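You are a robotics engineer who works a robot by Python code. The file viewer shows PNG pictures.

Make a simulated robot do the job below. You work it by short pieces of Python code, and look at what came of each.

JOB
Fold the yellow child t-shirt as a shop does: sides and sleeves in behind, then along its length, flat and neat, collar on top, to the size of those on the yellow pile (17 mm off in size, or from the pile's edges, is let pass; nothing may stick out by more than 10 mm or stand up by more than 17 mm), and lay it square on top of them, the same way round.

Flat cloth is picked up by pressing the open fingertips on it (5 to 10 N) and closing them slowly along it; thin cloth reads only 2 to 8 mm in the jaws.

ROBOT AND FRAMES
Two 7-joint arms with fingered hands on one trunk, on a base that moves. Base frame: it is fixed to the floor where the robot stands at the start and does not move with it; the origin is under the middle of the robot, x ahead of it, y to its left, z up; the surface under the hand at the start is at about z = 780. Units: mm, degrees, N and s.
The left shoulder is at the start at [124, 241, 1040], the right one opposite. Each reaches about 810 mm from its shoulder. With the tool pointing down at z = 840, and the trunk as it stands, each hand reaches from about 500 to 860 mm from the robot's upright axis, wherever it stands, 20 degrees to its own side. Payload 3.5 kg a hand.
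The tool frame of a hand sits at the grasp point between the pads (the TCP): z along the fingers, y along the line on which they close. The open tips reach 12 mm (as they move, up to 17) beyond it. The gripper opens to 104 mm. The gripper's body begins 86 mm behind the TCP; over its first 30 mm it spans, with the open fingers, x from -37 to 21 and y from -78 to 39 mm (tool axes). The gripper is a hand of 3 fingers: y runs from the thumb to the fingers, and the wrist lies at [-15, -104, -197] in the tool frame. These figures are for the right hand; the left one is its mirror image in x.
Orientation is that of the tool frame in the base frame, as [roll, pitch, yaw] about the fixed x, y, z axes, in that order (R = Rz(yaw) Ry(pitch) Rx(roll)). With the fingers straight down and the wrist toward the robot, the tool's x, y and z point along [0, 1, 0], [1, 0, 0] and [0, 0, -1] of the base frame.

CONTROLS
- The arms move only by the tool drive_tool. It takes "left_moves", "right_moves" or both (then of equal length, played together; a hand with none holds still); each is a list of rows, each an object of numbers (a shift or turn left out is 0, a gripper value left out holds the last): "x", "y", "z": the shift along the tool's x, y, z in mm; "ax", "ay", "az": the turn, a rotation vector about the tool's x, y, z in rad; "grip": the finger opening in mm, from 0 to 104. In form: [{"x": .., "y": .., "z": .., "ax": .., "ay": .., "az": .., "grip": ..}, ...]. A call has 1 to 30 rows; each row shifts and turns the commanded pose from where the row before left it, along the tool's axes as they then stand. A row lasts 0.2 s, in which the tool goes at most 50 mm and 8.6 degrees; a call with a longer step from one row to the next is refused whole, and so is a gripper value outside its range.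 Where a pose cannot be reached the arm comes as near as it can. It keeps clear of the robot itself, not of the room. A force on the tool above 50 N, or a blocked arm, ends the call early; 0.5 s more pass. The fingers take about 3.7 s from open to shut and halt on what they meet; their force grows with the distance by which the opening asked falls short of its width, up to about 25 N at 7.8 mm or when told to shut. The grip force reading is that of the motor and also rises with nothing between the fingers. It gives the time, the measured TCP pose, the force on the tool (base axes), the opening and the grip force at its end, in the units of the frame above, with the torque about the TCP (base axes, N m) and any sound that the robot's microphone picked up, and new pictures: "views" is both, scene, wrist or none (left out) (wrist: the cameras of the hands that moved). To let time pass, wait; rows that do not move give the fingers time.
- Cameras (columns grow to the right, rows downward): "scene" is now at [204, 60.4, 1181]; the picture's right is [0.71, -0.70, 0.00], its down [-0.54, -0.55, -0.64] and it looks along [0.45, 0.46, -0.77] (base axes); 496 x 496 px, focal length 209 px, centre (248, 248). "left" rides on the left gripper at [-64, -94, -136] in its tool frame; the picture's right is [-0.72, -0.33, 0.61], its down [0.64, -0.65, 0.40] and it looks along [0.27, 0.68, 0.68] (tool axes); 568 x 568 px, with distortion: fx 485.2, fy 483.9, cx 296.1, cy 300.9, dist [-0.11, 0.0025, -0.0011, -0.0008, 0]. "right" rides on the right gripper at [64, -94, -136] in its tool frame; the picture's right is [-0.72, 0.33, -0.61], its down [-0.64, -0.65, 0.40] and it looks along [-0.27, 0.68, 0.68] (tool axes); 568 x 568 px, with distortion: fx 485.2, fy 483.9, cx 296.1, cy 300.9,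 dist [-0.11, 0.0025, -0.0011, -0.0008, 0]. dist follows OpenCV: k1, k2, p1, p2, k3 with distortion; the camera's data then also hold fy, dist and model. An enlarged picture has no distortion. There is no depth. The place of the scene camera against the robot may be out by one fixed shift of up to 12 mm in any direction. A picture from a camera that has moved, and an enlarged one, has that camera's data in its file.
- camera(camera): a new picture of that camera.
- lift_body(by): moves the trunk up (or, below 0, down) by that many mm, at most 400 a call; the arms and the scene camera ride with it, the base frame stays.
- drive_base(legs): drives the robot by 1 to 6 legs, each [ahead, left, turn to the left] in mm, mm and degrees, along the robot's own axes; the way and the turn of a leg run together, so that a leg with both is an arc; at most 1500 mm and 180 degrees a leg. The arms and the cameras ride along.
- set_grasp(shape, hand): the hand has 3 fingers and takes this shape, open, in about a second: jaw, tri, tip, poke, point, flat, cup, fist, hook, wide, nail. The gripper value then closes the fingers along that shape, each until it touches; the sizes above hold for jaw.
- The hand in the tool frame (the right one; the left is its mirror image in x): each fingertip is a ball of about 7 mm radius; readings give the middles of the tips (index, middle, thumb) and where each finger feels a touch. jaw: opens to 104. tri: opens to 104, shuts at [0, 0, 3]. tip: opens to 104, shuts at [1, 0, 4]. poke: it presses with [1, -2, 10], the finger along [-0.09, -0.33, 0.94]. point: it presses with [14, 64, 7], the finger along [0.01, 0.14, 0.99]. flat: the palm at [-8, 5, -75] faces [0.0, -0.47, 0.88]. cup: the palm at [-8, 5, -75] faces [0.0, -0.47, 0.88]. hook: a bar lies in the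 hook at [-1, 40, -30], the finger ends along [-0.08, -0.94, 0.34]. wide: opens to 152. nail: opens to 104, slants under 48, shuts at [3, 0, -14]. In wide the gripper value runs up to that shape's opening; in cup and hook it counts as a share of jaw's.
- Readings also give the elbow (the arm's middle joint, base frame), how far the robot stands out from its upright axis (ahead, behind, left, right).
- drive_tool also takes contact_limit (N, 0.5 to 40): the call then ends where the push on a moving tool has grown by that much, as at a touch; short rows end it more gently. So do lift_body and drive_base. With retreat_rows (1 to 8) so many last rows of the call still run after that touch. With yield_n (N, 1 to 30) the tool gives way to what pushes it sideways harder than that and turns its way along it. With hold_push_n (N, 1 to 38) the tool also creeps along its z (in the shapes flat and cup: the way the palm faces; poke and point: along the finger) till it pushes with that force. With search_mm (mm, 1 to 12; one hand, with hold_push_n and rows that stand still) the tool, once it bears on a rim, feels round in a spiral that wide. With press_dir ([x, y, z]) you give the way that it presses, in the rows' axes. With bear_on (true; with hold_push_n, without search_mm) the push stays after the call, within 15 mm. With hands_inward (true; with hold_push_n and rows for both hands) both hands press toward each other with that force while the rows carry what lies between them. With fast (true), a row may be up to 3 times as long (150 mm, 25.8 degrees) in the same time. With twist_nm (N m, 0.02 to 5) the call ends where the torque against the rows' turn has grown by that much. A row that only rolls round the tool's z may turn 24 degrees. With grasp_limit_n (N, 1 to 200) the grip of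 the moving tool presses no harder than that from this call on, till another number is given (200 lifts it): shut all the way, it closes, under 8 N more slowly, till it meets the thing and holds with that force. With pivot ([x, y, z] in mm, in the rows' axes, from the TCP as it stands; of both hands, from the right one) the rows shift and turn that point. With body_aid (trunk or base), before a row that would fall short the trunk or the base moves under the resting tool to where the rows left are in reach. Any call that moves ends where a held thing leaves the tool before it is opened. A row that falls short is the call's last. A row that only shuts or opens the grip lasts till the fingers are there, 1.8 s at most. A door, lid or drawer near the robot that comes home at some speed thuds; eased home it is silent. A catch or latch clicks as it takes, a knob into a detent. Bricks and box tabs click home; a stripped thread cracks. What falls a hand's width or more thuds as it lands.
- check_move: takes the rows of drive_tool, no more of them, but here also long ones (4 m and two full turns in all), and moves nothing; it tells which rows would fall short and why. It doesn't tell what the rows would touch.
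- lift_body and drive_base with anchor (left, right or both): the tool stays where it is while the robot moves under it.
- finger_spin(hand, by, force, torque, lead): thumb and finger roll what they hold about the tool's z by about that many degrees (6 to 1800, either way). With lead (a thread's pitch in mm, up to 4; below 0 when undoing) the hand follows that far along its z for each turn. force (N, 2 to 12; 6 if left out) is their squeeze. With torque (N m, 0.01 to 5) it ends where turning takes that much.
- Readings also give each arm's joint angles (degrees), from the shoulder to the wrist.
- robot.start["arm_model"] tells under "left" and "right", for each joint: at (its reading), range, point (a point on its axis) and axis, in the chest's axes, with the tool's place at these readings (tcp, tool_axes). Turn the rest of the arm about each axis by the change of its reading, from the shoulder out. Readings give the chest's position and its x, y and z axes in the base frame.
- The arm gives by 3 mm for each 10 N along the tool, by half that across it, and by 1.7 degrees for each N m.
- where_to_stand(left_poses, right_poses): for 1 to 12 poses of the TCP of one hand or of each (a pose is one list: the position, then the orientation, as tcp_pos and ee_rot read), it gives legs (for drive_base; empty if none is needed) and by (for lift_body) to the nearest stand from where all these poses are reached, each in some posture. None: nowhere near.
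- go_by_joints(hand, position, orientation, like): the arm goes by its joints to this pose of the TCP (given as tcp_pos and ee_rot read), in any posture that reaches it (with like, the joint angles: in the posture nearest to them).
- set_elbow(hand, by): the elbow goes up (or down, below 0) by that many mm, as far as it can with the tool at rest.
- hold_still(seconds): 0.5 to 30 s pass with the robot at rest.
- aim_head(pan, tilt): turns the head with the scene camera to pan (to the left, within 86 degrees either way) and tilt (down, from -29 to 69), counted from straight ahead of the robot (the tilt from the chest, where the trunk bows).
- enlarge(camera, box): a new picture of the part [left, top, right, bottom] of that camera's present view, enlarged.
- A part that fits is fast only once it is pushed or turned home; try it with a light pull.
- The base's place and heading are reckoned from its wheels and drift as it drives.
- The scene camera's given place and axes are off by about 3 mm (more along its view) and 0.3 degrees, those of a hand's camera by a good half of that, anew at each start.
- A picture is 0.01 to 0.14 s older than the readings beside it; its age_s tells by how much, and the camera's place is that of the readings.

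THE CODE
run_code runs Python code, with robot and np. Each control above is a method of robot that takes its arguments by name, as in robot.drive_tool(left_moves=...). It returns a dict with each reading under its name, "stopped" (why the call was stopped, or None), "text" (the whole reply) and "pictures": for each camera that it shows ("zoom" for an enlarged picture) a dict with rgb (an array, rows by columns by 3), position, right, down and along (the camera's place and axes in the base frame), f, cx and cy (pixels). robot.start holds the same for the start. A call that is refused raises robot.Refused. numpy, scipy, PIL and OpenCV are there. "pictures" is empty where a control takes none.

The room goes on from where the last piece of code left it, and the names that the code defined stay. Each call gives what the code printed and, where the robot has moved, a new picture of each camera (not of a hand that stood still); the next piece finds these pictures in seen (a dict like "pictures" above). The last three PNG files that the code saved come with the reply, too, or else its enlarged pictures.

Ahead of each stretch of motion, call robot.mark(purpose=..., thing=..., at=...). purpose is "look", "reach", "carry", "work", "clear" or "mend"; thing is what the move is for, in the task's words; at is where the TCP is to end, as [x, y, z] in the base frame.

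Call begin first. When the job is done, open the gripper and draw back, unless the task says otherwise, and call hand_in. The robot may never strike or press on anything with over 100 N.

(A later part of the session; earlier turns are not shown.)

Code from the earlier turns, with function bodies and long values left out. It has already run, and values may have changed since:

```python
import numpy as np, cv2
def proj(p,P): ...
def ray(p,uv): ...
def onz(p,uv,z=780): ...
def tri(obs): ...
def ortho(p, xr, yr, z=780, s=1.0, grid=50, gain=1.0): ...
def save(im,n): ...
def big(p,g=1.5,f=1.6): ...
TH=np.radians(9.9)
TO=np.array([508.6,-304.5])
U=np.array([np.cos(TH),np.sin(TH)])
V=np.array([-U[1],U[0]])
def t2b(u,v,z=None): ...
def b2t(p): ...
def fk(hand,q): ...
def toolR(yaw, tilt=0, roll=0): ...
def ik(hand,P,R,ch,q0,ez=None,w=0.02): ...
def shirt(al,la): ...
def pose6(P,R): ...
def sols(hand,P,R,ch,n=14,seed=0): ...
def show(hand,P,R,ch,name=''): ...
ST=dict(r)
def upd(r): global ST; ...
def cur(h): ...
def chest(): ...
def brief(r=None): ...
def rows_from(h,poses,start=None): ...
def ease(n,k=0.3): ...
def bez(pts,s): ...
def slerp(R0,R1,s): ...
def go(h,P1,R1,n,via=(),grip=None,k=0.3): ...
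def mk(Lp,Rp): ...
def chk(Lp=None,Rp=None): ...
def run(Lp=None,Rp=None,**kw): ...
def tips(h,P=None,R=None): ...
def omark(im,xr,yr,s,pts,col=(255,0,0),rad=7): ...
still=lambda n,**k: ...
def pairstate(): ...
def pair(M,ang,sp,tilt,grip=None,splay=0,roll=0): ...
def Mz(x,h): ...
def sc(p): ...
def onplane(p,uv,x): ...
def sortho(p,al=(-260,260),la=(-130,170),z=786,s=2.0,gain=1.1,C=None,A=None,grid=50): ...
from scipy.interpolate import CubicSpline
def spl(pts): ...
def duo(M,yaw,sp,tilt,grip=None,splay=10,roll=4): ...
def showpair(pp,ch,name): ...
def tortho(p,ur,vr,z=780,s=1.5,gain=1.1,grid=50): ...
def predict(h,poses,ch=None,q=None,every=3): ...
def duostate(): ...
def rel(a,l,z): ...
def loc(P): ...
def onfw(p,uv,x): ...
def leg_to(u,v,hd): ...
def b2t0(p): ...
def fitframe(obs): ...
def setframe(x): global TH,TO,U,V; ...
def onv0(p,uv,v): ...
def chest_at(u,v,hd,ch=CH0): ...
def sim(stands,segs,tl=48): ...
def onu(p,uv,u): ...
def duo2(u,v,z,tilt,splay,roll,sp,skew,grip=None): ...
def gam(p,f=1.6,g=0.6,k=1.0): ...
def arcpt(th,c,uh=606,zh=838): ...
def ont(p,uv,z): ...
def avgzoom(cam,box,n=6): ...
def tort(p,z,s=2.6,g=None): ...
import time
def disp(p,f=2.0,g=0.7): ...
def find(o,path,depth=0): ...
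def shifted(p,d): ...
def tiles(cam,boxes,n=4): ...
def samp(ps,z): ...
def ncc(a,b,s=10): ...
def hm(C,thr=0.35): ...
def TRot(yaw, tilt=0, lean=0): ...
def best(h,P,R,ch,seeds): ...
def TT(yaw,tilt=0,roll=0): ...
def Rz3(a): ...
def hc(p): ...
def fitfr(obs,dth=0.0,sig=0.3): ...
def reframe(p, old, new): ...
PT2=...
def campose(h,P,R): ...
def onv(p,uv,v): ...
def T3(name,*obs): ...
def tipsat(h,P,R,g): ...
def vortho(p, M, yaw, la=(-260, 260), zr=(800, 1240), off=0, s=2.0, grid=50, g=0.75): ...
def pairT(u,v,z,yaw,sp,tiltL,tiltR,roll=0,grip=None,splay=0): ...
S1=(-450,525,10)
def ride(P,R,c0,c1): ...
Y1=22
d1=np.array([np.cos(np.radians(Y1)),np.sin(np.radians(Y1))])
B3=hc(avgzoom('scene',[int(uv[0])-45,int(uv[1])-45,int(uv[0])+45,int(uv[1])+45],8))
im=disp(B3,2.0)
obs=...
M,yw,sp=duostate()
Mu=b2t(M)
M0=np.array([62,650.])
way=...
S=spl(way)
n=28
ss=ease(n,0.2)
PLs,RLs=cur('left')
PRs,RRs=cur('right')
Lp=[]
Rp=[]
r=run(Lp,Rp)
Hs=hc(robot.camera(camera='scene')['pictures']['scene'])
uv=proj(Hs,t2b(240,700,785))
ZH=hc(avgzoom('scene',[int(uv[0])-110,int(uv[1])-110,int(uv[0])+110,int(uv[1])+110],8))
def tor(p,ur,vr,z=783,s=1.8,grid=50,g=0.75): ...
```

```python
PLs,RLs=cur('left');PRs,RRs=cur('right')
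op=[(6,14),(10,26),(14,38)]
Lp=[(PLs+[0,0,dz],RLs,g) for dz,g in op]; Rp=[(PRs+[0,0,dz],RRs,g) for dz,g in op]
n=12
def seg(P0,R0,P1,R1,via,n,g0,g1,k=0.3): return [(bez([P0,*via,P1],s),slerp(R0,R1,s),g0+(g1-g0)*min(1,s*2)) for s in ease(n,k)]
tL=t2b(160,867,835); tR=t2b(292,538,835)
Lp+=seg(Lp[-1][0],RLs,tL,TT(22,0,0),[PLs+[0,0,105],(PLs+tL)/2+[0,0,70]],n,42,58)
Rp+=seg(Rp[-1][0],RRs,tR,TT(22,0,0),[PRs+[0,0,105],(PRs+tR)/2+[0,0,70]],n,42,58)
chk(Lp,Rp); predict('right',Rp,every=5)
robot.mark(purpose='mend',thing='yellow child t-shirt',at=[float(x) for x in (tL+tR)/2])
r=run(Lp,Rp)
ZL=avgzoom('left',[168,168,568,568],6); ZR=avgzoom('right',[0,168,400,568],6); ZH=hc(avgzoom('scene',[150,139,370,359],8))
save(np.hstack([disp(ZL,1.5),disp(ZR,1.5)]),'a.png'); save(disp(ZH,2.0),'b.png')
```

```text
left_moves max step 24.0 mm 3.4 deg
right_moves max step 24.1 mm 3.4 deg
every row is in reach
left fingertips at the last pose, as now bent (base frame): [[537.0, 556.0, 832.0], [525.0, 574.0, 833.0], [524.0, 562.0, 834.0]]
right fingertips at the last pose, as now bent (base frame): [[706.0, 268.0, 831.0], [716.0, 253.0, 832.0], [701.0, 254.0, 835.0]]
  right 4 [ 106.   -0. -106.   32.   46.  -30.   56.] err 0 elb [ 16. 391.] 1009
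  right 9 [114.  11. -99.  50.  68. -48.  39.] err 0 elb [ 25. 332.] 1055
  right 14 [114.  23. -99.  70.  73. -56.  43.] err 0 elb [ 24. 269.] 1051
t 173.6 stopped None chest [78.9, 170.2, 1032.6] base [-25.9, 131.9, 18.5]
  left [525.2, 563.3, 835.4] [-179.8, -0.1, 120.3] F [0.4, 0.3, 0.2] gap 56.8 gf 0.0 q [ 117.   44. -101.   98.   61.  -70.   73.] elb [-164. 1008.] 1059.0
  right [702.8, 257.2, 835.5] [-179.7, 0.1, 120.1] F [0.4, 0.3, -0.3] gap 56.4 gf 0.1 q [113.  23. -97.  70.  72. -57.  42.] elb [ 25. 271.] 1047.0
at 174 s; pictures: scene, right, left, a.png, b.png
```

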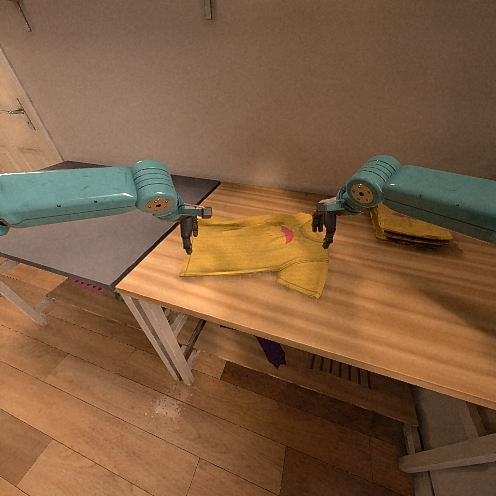

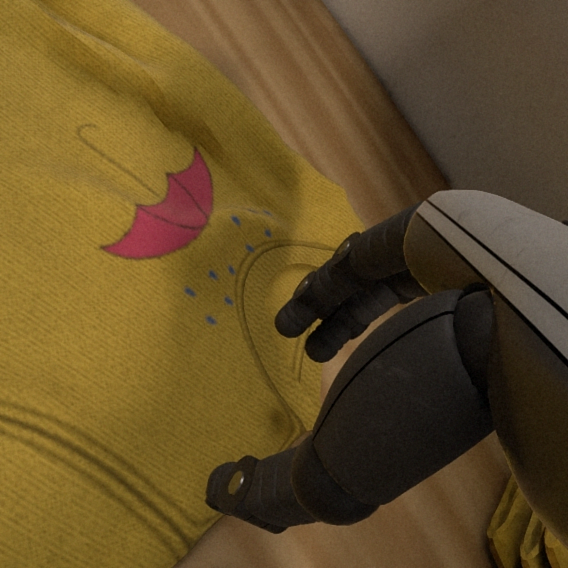

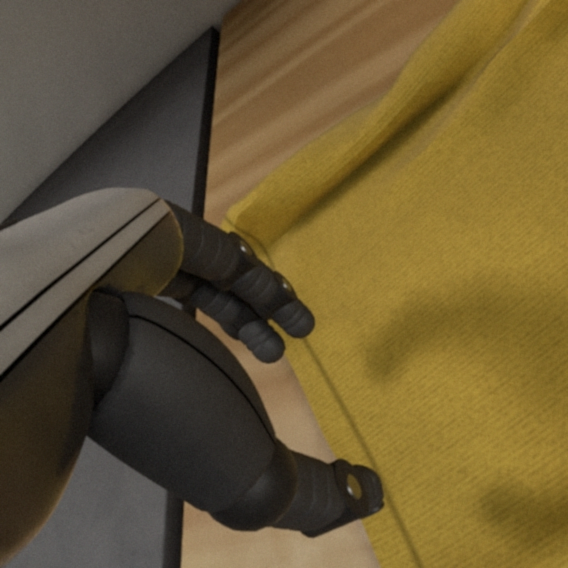

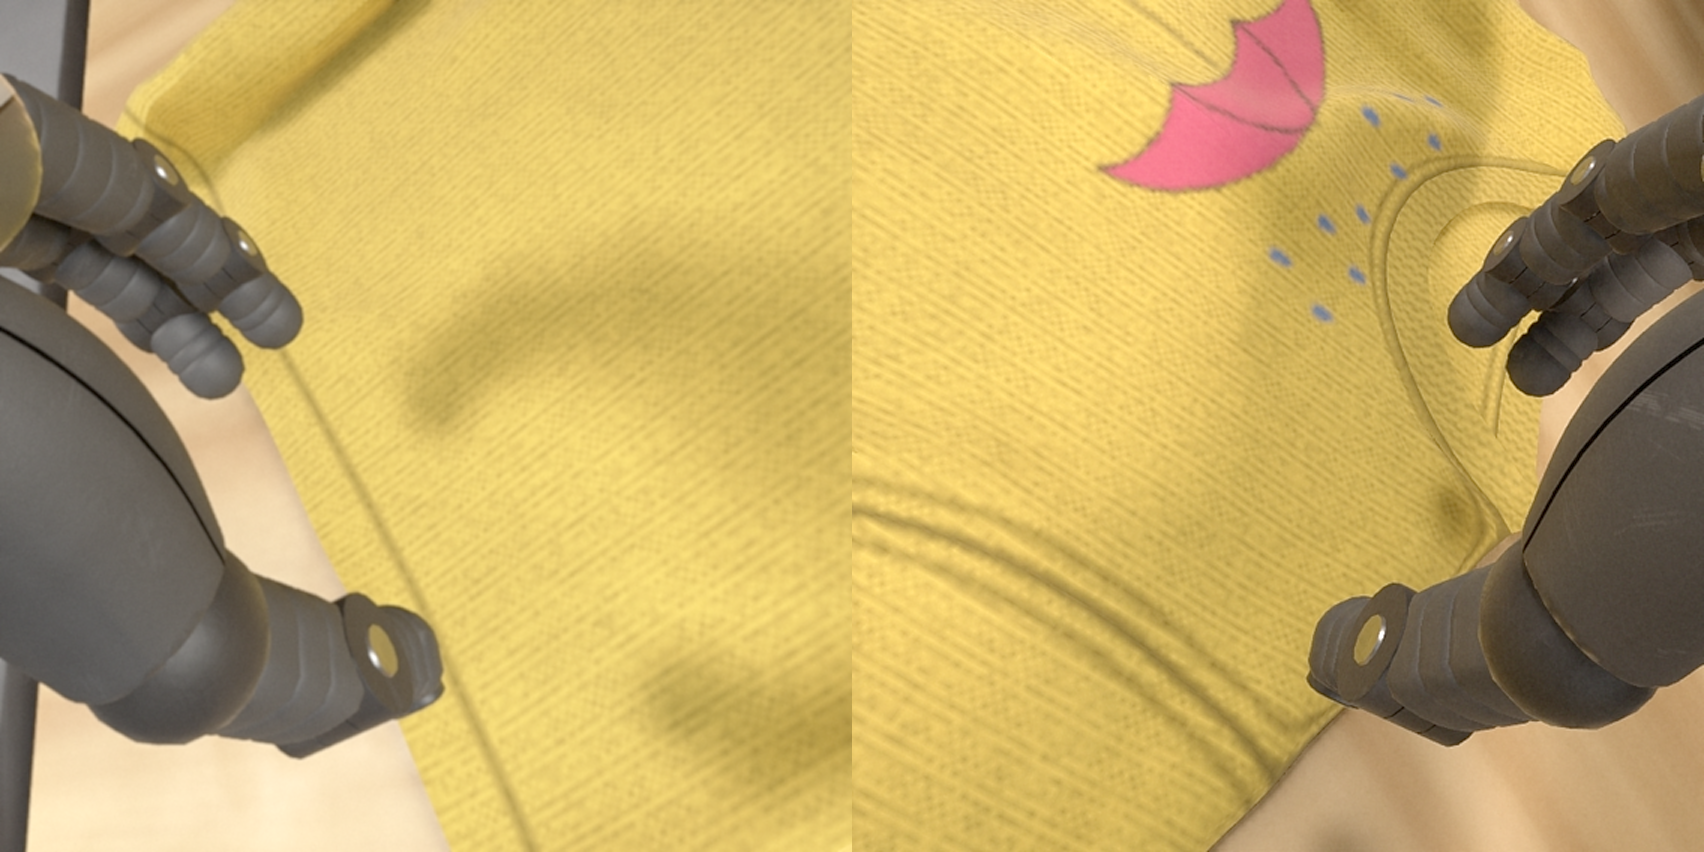

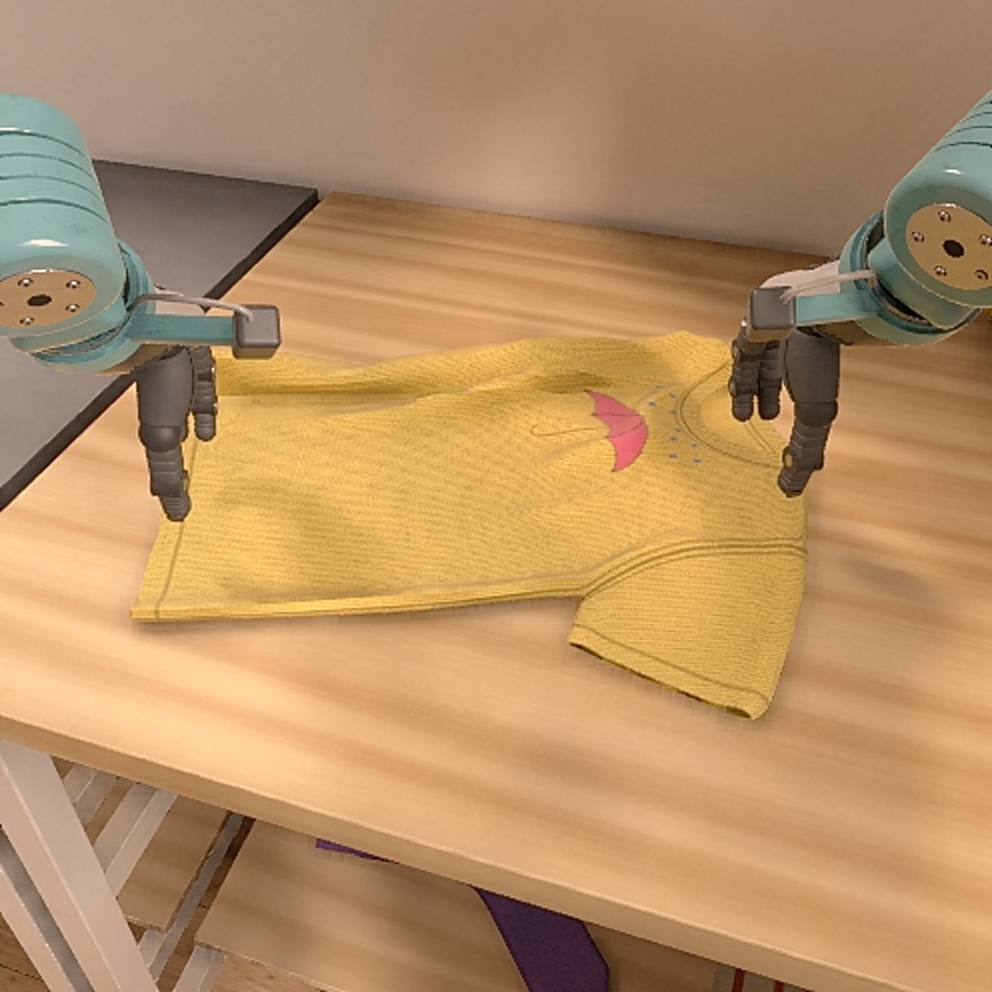

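```python
YS=22.; dS=np.array([np.cos(np.radians(YS)),np.sin(np.radians(YS))]); aS=np.array([dS[1],-dS[0]]); OS=np.array([74,871.])
def sh(X): q=b2t(X)-OS; return np.array([q@aS,q@dS,X[2]])
def T3s(name,*obs):
    X,res_=tri([(p,np.array(uv)/s) for p,uv,s in obs]); print(name,'s,x,z',sh(X).round(1),np.round(res_,1)); return X
Rr=lambda x,y:(ZR,(x-852,y),1.5); Hh=lambda x,y:(ZH,(x,y),2.0)
T3s('umbR',Rr(1097,167),Hh(613,473)); T3s('drop1',Rr(1322,313),Hh(698,461)); T3s('drop2',Rr(1280,258),Hh(672,459)); T3s('drop3',Rr(1357,274),Hh(694,444))
T3s('rib top',Rr(1312,128),Hh(645,426)); T3s('shoulder pt',Rr(1290,765),Hh(805,551)); T3s('ribR',Rr(1170,90),Hh(608,441)); T3s('ribL',Rr(1233,20),Hh(595,414))
for n_,uv in dict(hemc=(133,617),seam1=(350,609),underarm=(580,597),cuff1=(569,641),tip=(757,719),hemmid=(156,530)).items(): print(n_,sh(onz(ZH,np.array(uv)/2,783)).round())
for uv in[(243,390),(340,590),(452,848)]: print('hem L',sh(onz(ZL,np.array(uv)/1.5,783)).round())
for uv in[(1205,848),(1340,710),(1500,540),(1540,410)]: print('shoulder edge',sh(onz(ZR,(np.array(uv)-[852,0])/1.5,784)).round())
for h in('left','right'): print(h,sh(cur(h)[0]).round(1),[ (proj(ZH,t)*2).round() for t in tips(h)])
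```

```text
umbR s,x,z [304.7 119.5 777.2] [0.8 0.8]
drop1 s,x,z [367.2 129.1 776.5] [0.3 0.3]
drop2 s,x,z [350.8 135.9 773.9] [0.4 0.4]
drop3 s,x,z [368.3 143.9 779.9] [0.2 0.2]
rib top s,x,z [336.8 168.5 781.7] [2.4 2.4]
shoulder pt s,x,z [412.7  38.2 773.4] [1. 1.]
ribR s,x,z [304.6 142.3 787.8] [0.9 0.9]
ribL s,x,z [302.3 176.3 786.6] [0.5 0.5]
hemc [  2.  -1. 783.]
seam1 [126.  -2. 783.]
underarm [260.  -1. 783.]
cuff1 [248. -34. 783.]
tip [336. -93. 783.]
hemmid [  3.  73. 783.]
hem L [  4. 145. 783.]
hem L [  7.  81. 783.]
hem L [  7.  26. 783.]
shoulder edge [401.  16. 784.]
shoulder edge [414.  49. 784.]
shoulder edge [435. 104. 784.]
shoulder edge [432. 146. 784.]
left [ 35.9  78.5 835.4] [array([214., 427.]), array([188., 428.]), array([187., 501.])]
right [389.8  78.1 835.5] [array([743., 409.]), array([770., 407.]), array([792., 476.])]
at 174 s; pictures: none, as the robot has not moved
```

```python
prs={'umbR':((1097,167),(613,473)),'drop1':((1322,313),(698,461)),'drop2':((1280,258),(672,459)),'drop3':((1357,274),(694,444)),'shoulder pt':((1290,765),(805,551))}
for n_,(a,b) in prs.items(): print(n_,sh(onz(ZR,(np.array(a)-[852,0])/1.5,784)).round(1),sh(onz(ZH,np.array(b)/2,784)).round(1))
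def so(p,ar,xr,z=784,s=2.0,g=0.75,C=None,yaw=None,grid=50):
    # picture: up = heading d, right = toward the collar
    yaw=YS if yaw is None else yaw; C=OS if C is None else np.asarray(C)
    d=np.array([np.cos(np.radians(yaw)),np.sin(np.radians(yaw))]); a=np.array([d[1],-d[0]])
    ss=np.arange(ar[0],ar[1],1/s); xx=np.arange(xr[1],xr[0],-1/s); XX,SS=np.meshgrid(xx,ss,indexing='ij')
    Q=C+SS[...,None]*a+XX[...,None]*d; P=np.concatenate([TO+Q[...,:1]*U+Q[...,1:]*V,np.full(SS.shape+(1,),z)],-1)
    uv=np.nan_to_num(proj(p,P),nan=-10).astype(np.float32); im=cv2.remap(disp(p,1.0,g),uv[...,0],uv[...,1],cv2.INTER_CUBIC); ov=im.copy()
    for x in range(int(np.ceil(xr[0]/grid))*grid,int(xr[1]),grid):
        rr=int((xr[1]-x)*s); cv2.line(ov,(0,rr),(im.shape[1],rr),(0,255,255),1)
        for m in(im,ov): cv2.putText(m,str(x),(2,rr-2),0,0.4,(255,255,255),1)
    for q in range(int(np.ceil(ar[0]/grid))*grid,int(ar[1]),grid):
        c=int((q-ar[0])*s); cv2.line(ov,(c,0),(c,im.shape[0]),(0,255,255),1)
        for m in(im,ov): cv2.putText(m,str(q),(c+2,12),0,0.4,(255,255,255),1)
    return cv2.addWeighted(im,0.7,ov,0.3,0)
FR_=avgzoom('right',[0,0,568,568],6); FL_=avgzoom('left',[0,0,568,568],6)
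a_,b_=so(FL_,(-30,470),(-110,290)),so(FR_,(-30,470),(-110,290)); mix=np.hstack([a_[:,:430],b_[:,430:]])
save(np.hstack([mix,so(ZH,(-30,470),(-110,290))]),'a.png')
```

```text
umbR [304.9 115.5 784. ] [302.6 110.3 784. ]
drop1 [365.4 123.8 784. ] [363.6 119.6 784. ]
drop2 [349.2 128.5 784. ] [346.3 122.9 784. ]
drop3 [367.5 140.4 784. ] [366.  138.8 784. ]
shoulder pt [409.1  35.2 784. ] [405.1  27.4 784. ]
at 174 s; pictures: a.png
```

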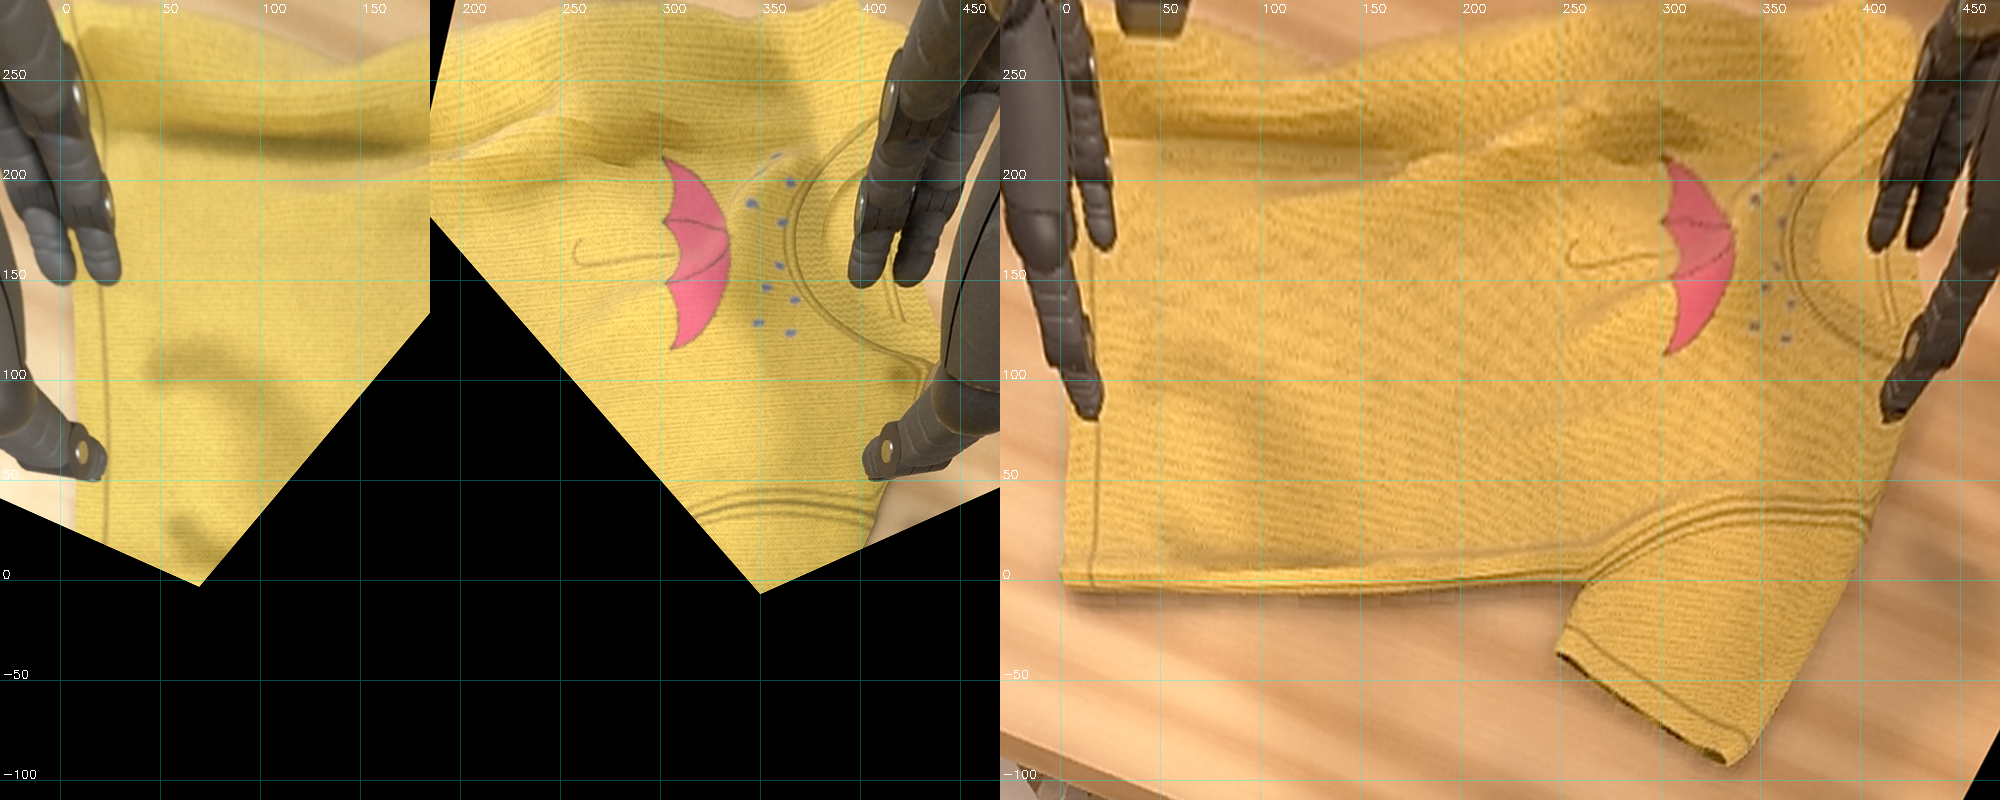

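```python
def S2(s,x,z): return t2b(*(OS+s*aS+x*dS),z)
tL=S2(36,77,799); tR=S2(389,77,799)
Lp=go('left',tL,TT(22,0,0),3,grip=58); Rp=go('right',tR,TT(22,0,0),3,grip=58)
robot.mark(purpose='mend',thing='yellow child t-shirt',at=[float(x) for x in (tL+tR)/2])
r=run(Lp,Rp)
r=upd(robot.drive_tool(left_moves=still(6),right_moves=still(6),hold_push_n=7)); brief(r)
print(r.get('left_touch'),r.get('right_touch'))
```

```text
t 174.8 stopped None chest [79.1, 170.3, 1031.9] base [-25.9, 131.9, 18.5]
  left [523.8, 562.8, 799.2] [-179.8, -0.1, 120.3] F [0.4, 0.4, 0.2] gap 56.8 gf 0.1 q [ 114.   43. -104.   98.   57.  -67.   76.] elb [-162. 1008.] 1045.0
  right [701.2, 257.0, 799.1] [-179.7, 0.1, 120.1] F [0.1, -0.4, 0.3] gap 56.4 gf 0.1 q [109.  23. -98.  70.  69. -54.  44.] elb [ 26. 271.] 1028.0
t 176.5 stopped None chest [78.1, 169.8, 1032.0] base [-25.9, 131.9, 18.5]
  left [524.1, 563.1, 793.6] [179.7, -0.2, 120.3] F [0.0, 1.2, 6.0] gap 56.8 gf 0.1 q [ 113.   43. -104.   98.   56.  -67.   77.] elb [-161. 1008.] 1041.0
  right [701.8, 257.2, 793.0] [179.8, 0.1, 120.1] F [0.0, -1.8, 7.8] gap 58.0 gf 0.0 q [108.  23. -98.  70.  68. -54.  45.] elb [ 26. 271.] 1024.0
None None
at 176 s; pictures: scene, right, left
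```

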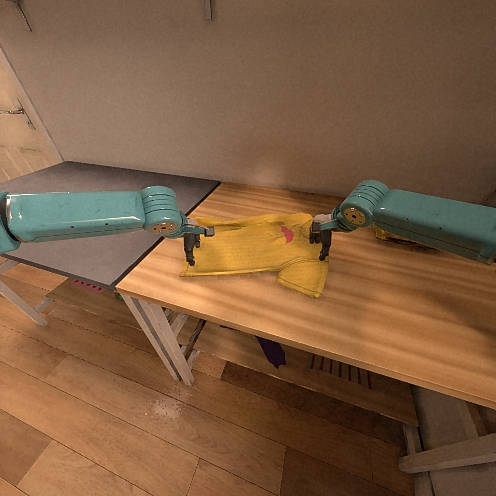

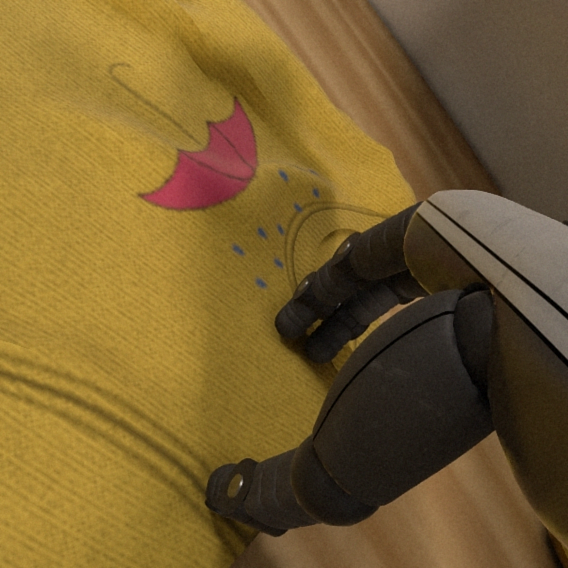

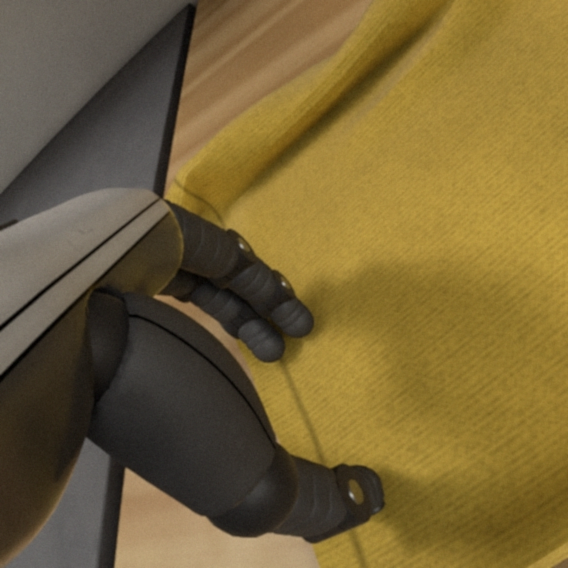

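```python
for h in('left','right'):
    P,R=cur(h); print(h,(R.T@np.array(ST[h+'_ft_torque'])).round(3),[sh(t).round(1) for t in tips(h)])
Lq=seen['left']; print([sh(onz(Lq,uv,783)).round(1) for uv in[(540,566),(566,549)]])
Rq=seen['right']; print(sh(onz(Rq,(138,194),784)).round(1))
gs=list(np.arange(54,0,-3.8))+[0,0]
rows=[dict(grip=round(float(g),1)) for g in gs]
r=upd(robot.drive_tool(left_moves=rows,right_moves=rows,hold_push_n=7)); brief(r)
ZL=avgzoom('left',[168,220,468,520],4); ZR=avgzoom('right',[120,220,420,520],4)
save(np.hstack([disp(ZL,1.5),disp(ZR,1.5)]),'a.png')
```

```text
left [-0.1  0.  -0. ] [array([ 42.1, 113.1, 790.7]), array([ 24.4, 112.8, 791. ]), array([ 34.6,  40.9, 792.1])]
right [-0.1 -0.  -0. ] [array([382.6, 112.8, 788.8]), array([400.7, 113.5, 789.2]), array([389.6,  38.7, 790.3])]
[array([ 69.8,  -2.4, 783. ]), array([ 77.8,  -2.2, 783. ])]
[305.  115.4 784. ]
t 183.2 stopped None chest [78.1, 169.9, 1032.0] base [-25.9, 131.9, 18.5]
  left [524.1, 562.0, 792.7] [179.8, 0.1, 120.3] F [0.8, -1.4, 7.0] gap 6.0 gf 24.6 q [ 113.   43. -104.   98.   56.  -67.   77.] elb [-161. 1008.] 1040.0
  right [700.8, 259.2, 791.7] [179.5, -0.3, 120.2] F [-1.1, 1.7, 7.5] gap 6.8 gf 25.5 q [108.  23. -98.  70.  67. -53.  46.] elb [ 26. 270.] 1023.0
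at 184 s; pictures: scene, right, left, a.png
```

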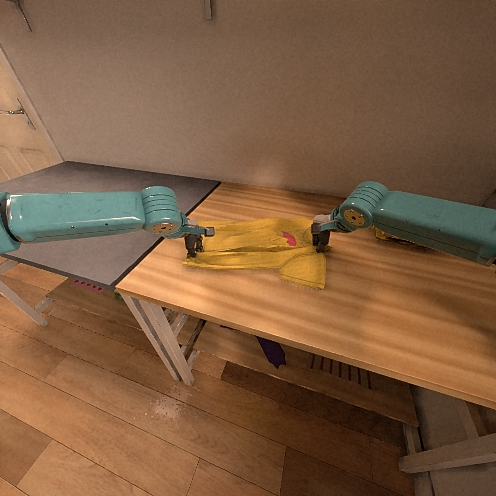

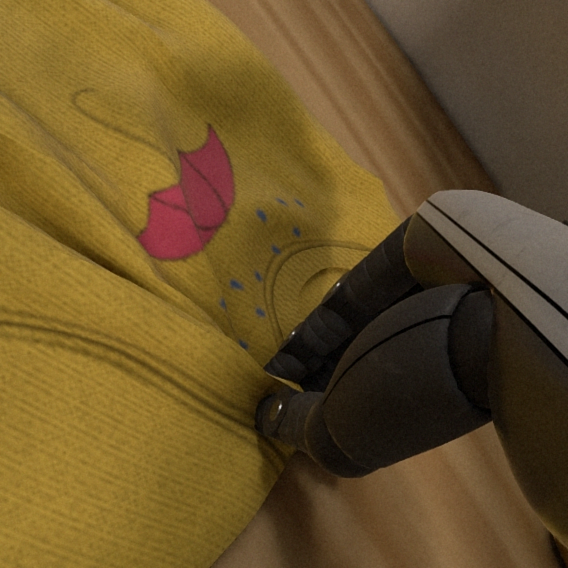

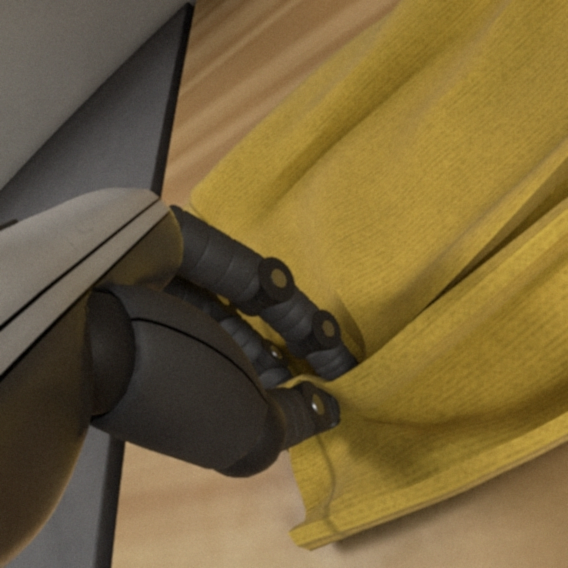

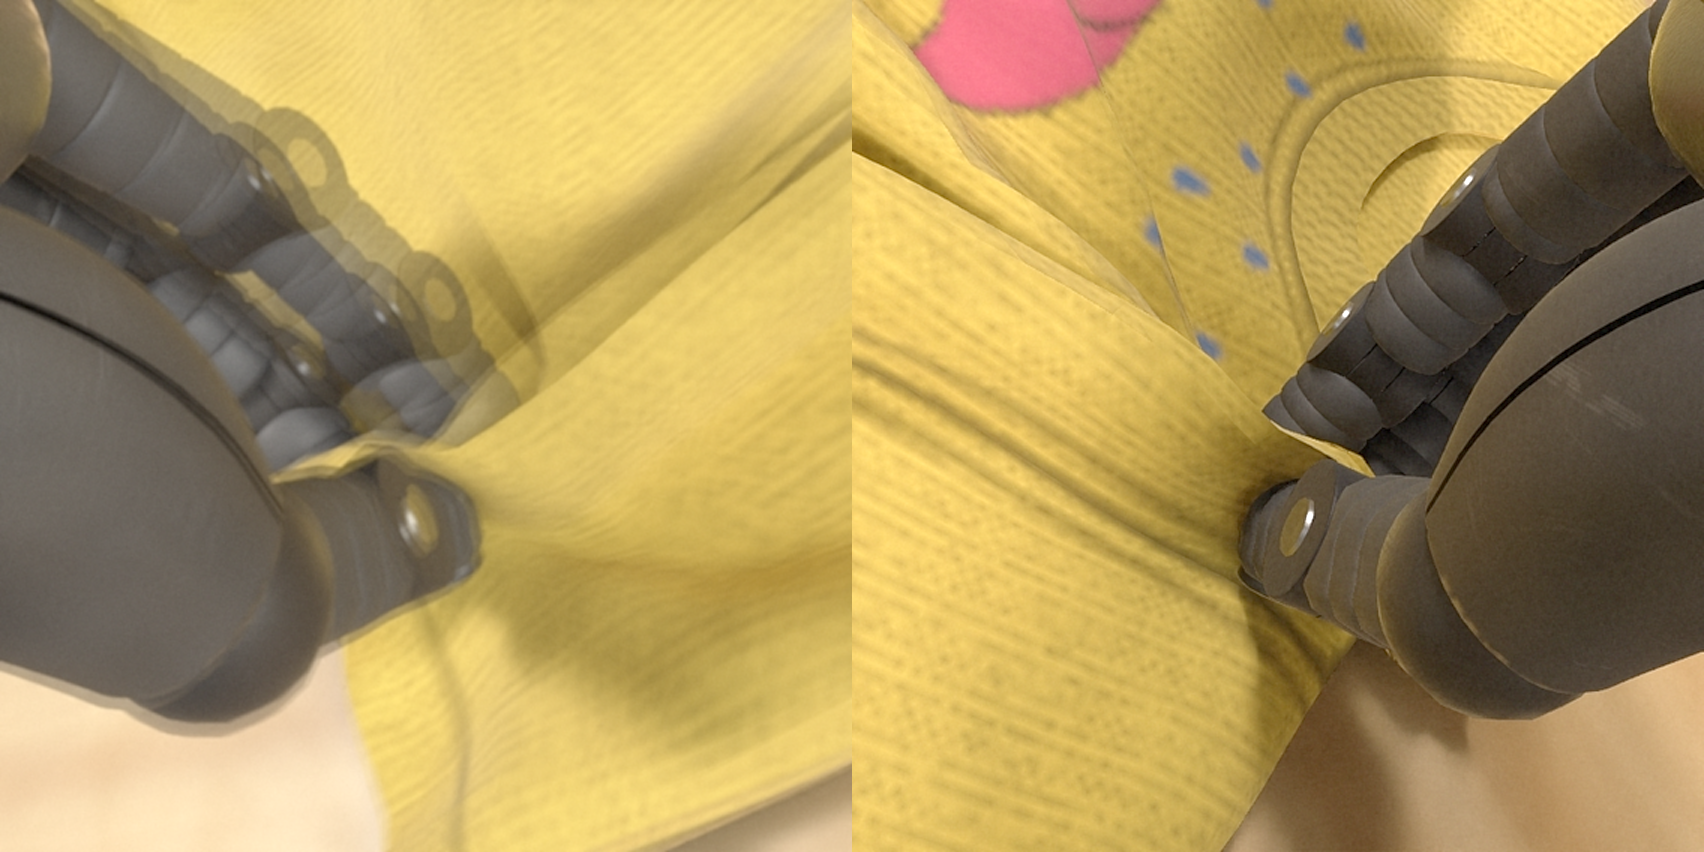

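```python
from scipy.linalg import solve_banded
def simZ(path,L=340,c=17,mu=0.35,ds=5.,speed=110,tilt=32,ret=False):
    # path: (x,h) of TCP; chain leaves the jaws along the tool; 18 mm of cloth lie in the jaws
    N=int(round((L-18)/ds))+2; g=9810; kb=g*c**3/ds**4; dt=6e-4
    P=np.array(path,float); t=np.r_[0,np.cumsum(np.linalg.norm(np.diff(P,axis=0),axis=1))]; cs=CubicSpline(t,P,bc_type='natural')
    e=np.array([np.sin(np.radians(tilt)),-np.cos(np.radians(tilt))])
    X=np.zeros((N,2)); X[0]=P[0]-e*ds; X[1]=P[0]
    for i in range(2,N):
        a=np.radians(tilt)*np.exp(-(i-1)*ds/20); X[i]=X[i-1]+ds*np.array([np.sin(a),-np.cos(a)])
    Vv=np.zeros_like(X); w=np.ones(N); w[:2]=0; T=t[-1]/speed+0.5
    for k in range(int(T/dt)):
        p=cs(min(t[-1],k*dt*speed)); D=X[:-2]-2*X[1:-1]+X[2:]; F=np.zeros_like(X); F[:-2]-=kb*D; F[1:-1]+=2*kb*D; F[2:]-=kb*D; F[:,1]-=g
        lap=np.zeros_like(X); lap[1:-1]=Vv[:-2]-2*Vv[1:-1]+Vv[2:]
        Vv=(Vv+dt*F+0.05*lap)*(1-4*dt); Y=X+dt*Vv; Y[0]=p-e*ds; Y[1]=p
        tx=np.gradient(X[:,0]); fl=np.where(tx>0.5*ds,3.,0.)
        for it in range(2):
            d=Y[2:]-Y[1:-1]; l=np.linalg.norm(d,axis=1); n_=d/l[:,None]; ab=np.zeros((3,len(l))); ab[1]=w[1:-1]+w[2:]+1e-6; o=-(n_[:-1]*n_[1:]).sum(1); ab[0,1:]=o; ab[2,:-1]=o
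            lam=solve_banded((1,1),ab,l-ds,check_finite=False); Y[2:]-=lam[:,None]*n_; Y[2:-1]+=lam[1:,None]*n_[1:]
            pen=np.maximum(0,fl-Y[:,1])*w; pen=np.minimum(pen,0.05); Y[:,1]+=pen; dx=Y[:,0]-X[:,0]; Y[:,0]-=np.sign(dx)*np.minimum(abs(dx),mu*pen)
        Vv=(Y-X)/dt; X=Y
    i=X[:,0].argmax(); m=18+(i-1)*ds; lo=X[max(0,i-8):i+8,1].max()
    out=dict(apex=X[i,0].round(1),material=m,tip=X[-1,0].round(1),loop=lo.round(1),slack=(m-18-(X[i,0]-X[1,0])).round(1))
    return (out,X) if ret else out
old=[(-97,345),(-50,305),(20,250),(80,203),(96,186),(94,173),(84,162),(61,146),(31,120),(1,90),(-29,57),(-58,22)]
t0=time.time()
for c_ in(14,19): print(c_,simZ(old,c=c_))
print(time.time()-t0)
```

```text
14 {'apex': np.float64(76.6), 'material': np.float64(168.0), 'tip': np.float64(-91.7), 'loop': np.float64(11.9), 'slack': np.float64(15.4)}
19 {'apex': np.float64(75.7), 'material': np.float64(168.0), 'tip': np.float64(-91.8), 'loop': np.float64(16.9), 'slack': np.float64(16.3)}
1.603254795074463
at 184 s; pictures: none, as the robot has not moved
```

```python
M,yw,sp=duostate(); print(b2t(M),yw-np.degrees(TH),sp)
YZ=32.; CZ=np.array([235,712.]); dZ=np.array([np.cos(np.radians(YZ)),np.sin(np.radians(YZ))]); aZ=np.array([dZ[1],-dZ[0]])
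SPZ=float(sp)-1.0
def zp(x,h,tilt,grip=None,yaw=None,sp=None): 
    q=CZ-12*aZ+x*dZ; return pairT(q[0],q[1],780+h,YZ if yaw is None else yaw,sp or SPZ,tilt,tilt,grip=grip)
Mu=b2t(M); top=CZ-12*aZ-88*dZ
n=18; Lp=[];Rp=[]
for s in ease(n,0.3):
    p=bez([np.r_[Mu,M[2]-3],np.r_[Mu+[12,5],920],np.r_[Mu+[5,0],1120],np.r_[top,1160]],s)
    l,r_=pairT(*p,22+(YZ-22)*s,SPZ,38*s,38*s); Lp.append(l); Rp.append(r_)
chk(Lp,Rp); predict('left',Lp,every=6); predict('right',Rp,every=6)
```

```text
[224.9 703.5] 22.067564007403853 350.58626613146157
left_moves max step 32.3 mm 2.8 deg
right_moves max step 32.1 mm 2.8 deg
every row is in reach
left fingertips at the last pose, as now bent (base frame): [[446.0, 499.0, 1156.0], [434.0, 520.0, 1158.0], [433.0, 506.0, 1153.0]]
right fingertips at the last pose, as now bent (base frame): [[667.0, 247.0, 1157.0], [676.0, 237.0, 1159.0], [661.0, 235.0, 1150.0]]
  left 5 [ 124.   45. -100.  107.   55.  -78.   81.] err 0 elb [-178. 1013.] 1088
  left 11 [142.  43. -93. 113.  57. -94.  82.] err 0 elb [-200.  999.] 1160
  left 17 [ 152.   40.  -89.  121.   57. -106.   87.] err 0 elb [-219.  985.] 1198
  right 5 [118.  27. -94.  77.  67. -55.  44.] err 0 elb [ 17. 248.] 1072
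  right 11 [130.  33. -86.  83.  69. -55.  41.] err 0 elb [ -6. 216.] 1128
  right 17 [134.  41. -82.  95.  64. -53.  47.] err 0 elb [-28. 175.] 1137
at 184 s; pictures: scene
```

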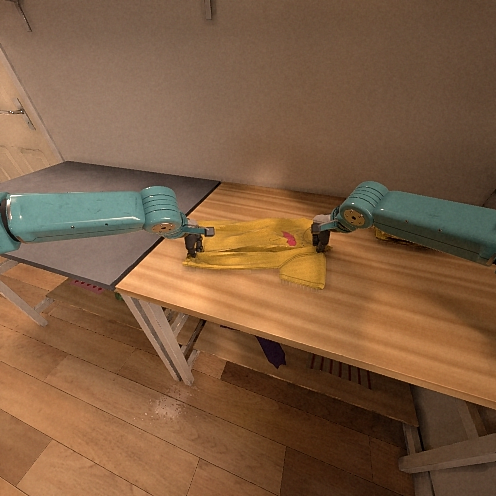

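```python
robot.mark(purpose='work',thing='yellow child t-shirt',at=[float(x) for x in t2b(*top,1160)])
r=run(Lp,Rp)
ZH=hc(avgzoom('scene',[20,0,420,400],6))
M,yw,sp=duostate(); print(b2t(M),M[2],yw-np.degrees(TH),sp)
save(vortho(ZH,M,yw,off=14,zr=(770,1210)),'a.png')
```

```text
t 188.2 stopped None chest [78.8, 170.1, 1033.0] base [-25.9, 131.9, 18.5]
  left [434.4, 505.9, 1155.7] [141.9, -0.5, 130.0] F [-0.2, -0.3, 0.4] gap 1.0 gf 25.2 q [ 151.   40.  -89.  122.   57. -107.   87.] elb [-216.  986.] 1196.0
  right [661.5, 240.1, 1155.1] [142.8, -0.1, 130.3] F [0.0, -0.4, -0.4] gap 4.2 gf 24.8 q [133.  41. -82.  95.  64. -53.  46.] elb [-25. 176.] 1136.0
[155.7 675.5] 1155.4 32.312352614171125 349.6055634568763
at 189 s; pictures: scene, right, left, a.png
```

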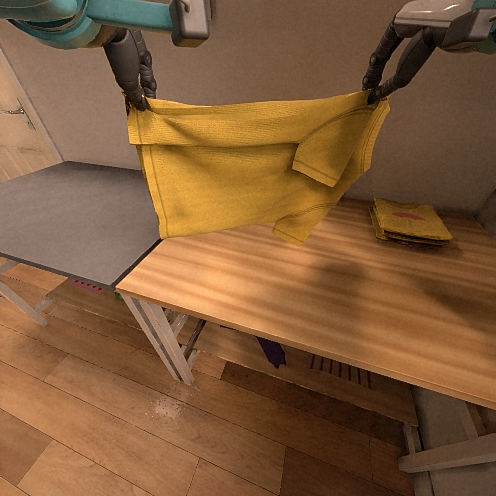

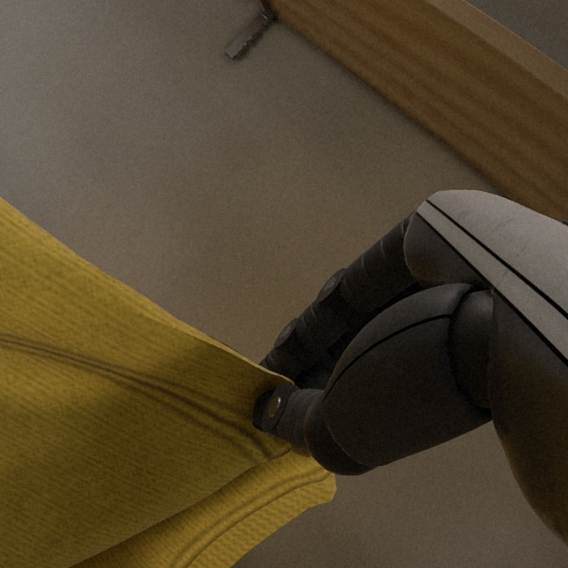

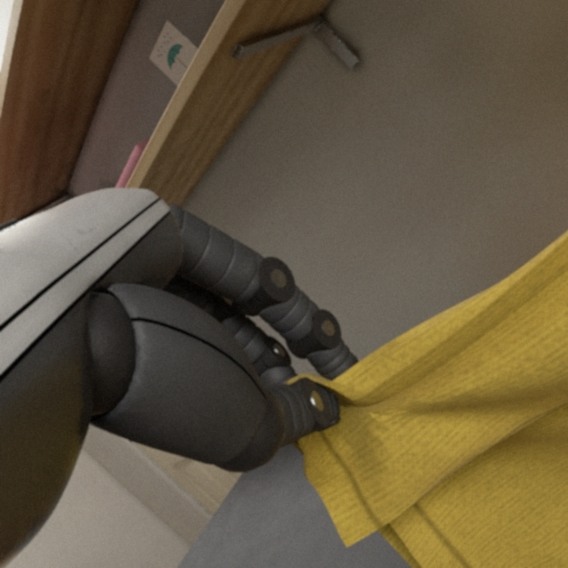

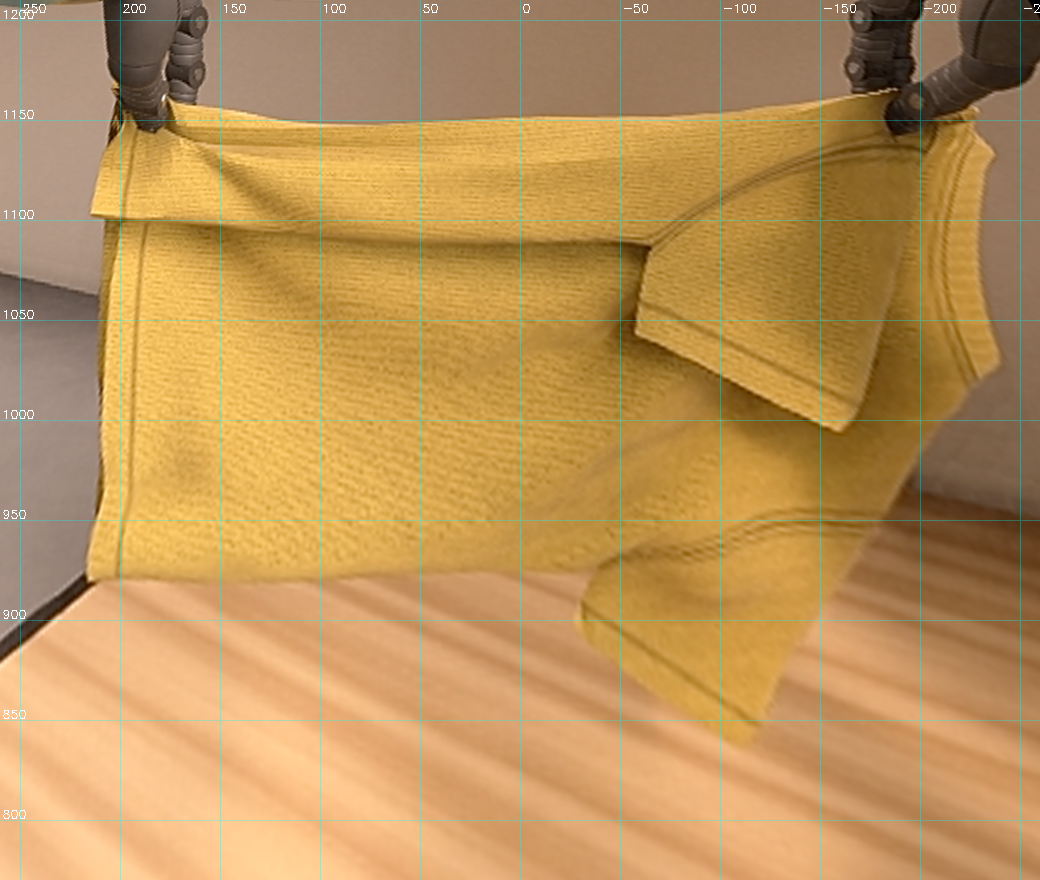

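```python
def pth(xr,hr,x0=-92):
    return [(x0,335),(x0+8,315),(x0+50,280),(xr-62,hr+60),(xr-14,hr+17),(xr,hr),(xr-2,hr-13),(xr-12,hr-24),(xr-34,hr-39),(31,115),(2,86),(-27,55),(-54,22)]
for xr,hr in[(96,186),(96,178),(102,178),(104,172),(92,176)]:
    P_=pth(xr,hr)
    print(xr,hr,'rev',{k:float(v) for k,v in simZ(P_[:6],mu=0.35).items()},'\n      mid',{k:float(v) for k,v in simZ(P_[:11],mu=0.35).items()},'\n      end',{k:float(v) for k,v in simZ(P_,mu=0.35).items()})
```

```text
96 186 rev {'apex': 96.7, 'material': 23.0, 'tip': -79.2, 'loop': 190.2, 'slack': 4.3} 
      mid {'apex': 82.4, 'material': 173.0, 'tip': -79.8, 'loop': 14.8, 'slack': 74.6} 
      end {'apex': 84.1, 'material': 168.0, 'tip': -79.8, 'loop': 15.0, 'slack': 11.9}
96 178 rev {'apex': 96.7, 'material': 23.0, 'tip': -84.6, 'loop': 182.2, 'slack': 4.3} 
      mid {'apex': 79.4, 'material': 168.0, 'tip': -84.6, 'loop': 14.8, 'slack': 72.6} 
      end {'apex': 82.0, 'material': 168.0, 'tip': -84.9, 'loop': 14.9, 'slack': 14.0}
102 178 rev {'apex': 102.7, 'material': 23.0, 'tip': -82.5, 'loop': 182.2, 'slack': 4.3} 
      mid {'apex': 80.6, 'material': 173.0, 'tip': -82.6, 'loop': 14.8, 'slack': 76.4} 
      end {'apex': 83.0, 'material': 168.0, 'tip': -82.9, 'loop': 14.9, 'slack': 13.0}
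104 172 rev {'apex': 104.7, 'material': 23.0, 'tip': -85.3, 'loop': 176.2, 'slack': 4.3} 
      mid {'apex': 79.3, 'material': 168.0, 'tip': -85.0, 'loop': 14.8, 'slack': 72.7} 
      end {'apex': 81.9, 'material': 168.0, 'tip': -85.2, 'loop': 14.9, 'slack': 14.1}
92 176 rev {'apex': 92.8, 'material': 23.0, 'tip': -88.4, 'loop': 180.2, 'slack': 4.2} 
      mid {'apex': 77.4, 'material': 168.0, 'tip': -88.4, 'loop': 14.6, 'slack': 74.6} 
      end {'apex': 79.8, 'material': 168.0, 'tip': -88.4, 'loop': 14.9, 'slack': 16.2}
at 189 s; pictures: none, as the robot has not moved
```

```python
P1_=[(-88,375),(-91,345),(-84,318),(-42,283),(36,246-12),(84,203),(98,188)]
S=spl(P1_); Lp=[];Rp=[]
for s in ease(14,0.25):
    x,h=S(s); l,r_=zp(x,h,38-6*s); Lp.append(l); Rp.append(r_)
chk(Lp,Rp)
robot.mark(purpose='work',thing='yellow child t-shirt',at=[float(x) for x in (Lp[-1][0]+Rp[-1][0])/2])
r=run(Lp,Rp)
ZH=hc(avgzoom('scene',[110,100,380,370],6))
save(disp(ZH,2.0),'a.png'); save(so(ZH,(-260,260),(-130,150),z=783,C=CZ,yaw=YZ,grid=25),'b.png')
```

```text
left_moves max step 25.5 mm 0.6 deg
right_moves max step 25.5 mm 0.7 deg
every row is in reach
left fingertips at the last pose, as now bent (base frame): [[588.0, 619.0, 968.0], [577.0, 639.0, 968.0], [575.0, 625.0, 964.0]]
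right fingertips at the last pose, as now bent (base frame): [[807.0, 367.0, 970.0], [817.0, 356.0, 971.0], [802.0, 355.0, 965.0]]
t 192.0 stopped None chest [79.9, 170.4, 1030.9] base [-25.9, 131.9, 18.5]
  left [576.2, 626.2, 966.9] [148.3, 0.2, 130.2] F [-0.3, -0.4, 0.2] gap 1.0 gf 24.7 q [ 127.   43. -105.  100.   34.  -76.   89.] elb [-170. 1006.] 1095.0
  right [803.0, 359.0, 968.0] [147.4, 0.0, 130.2] F [0.1, 0.2, -0.7] gap 4.2 gf 25.2 q [113.   9. -88.  41.  70. -28.  23.] elb [ 25. 344.] 1052.0
at 193 s; pictures: scene, right, left, a.png, b.png
```

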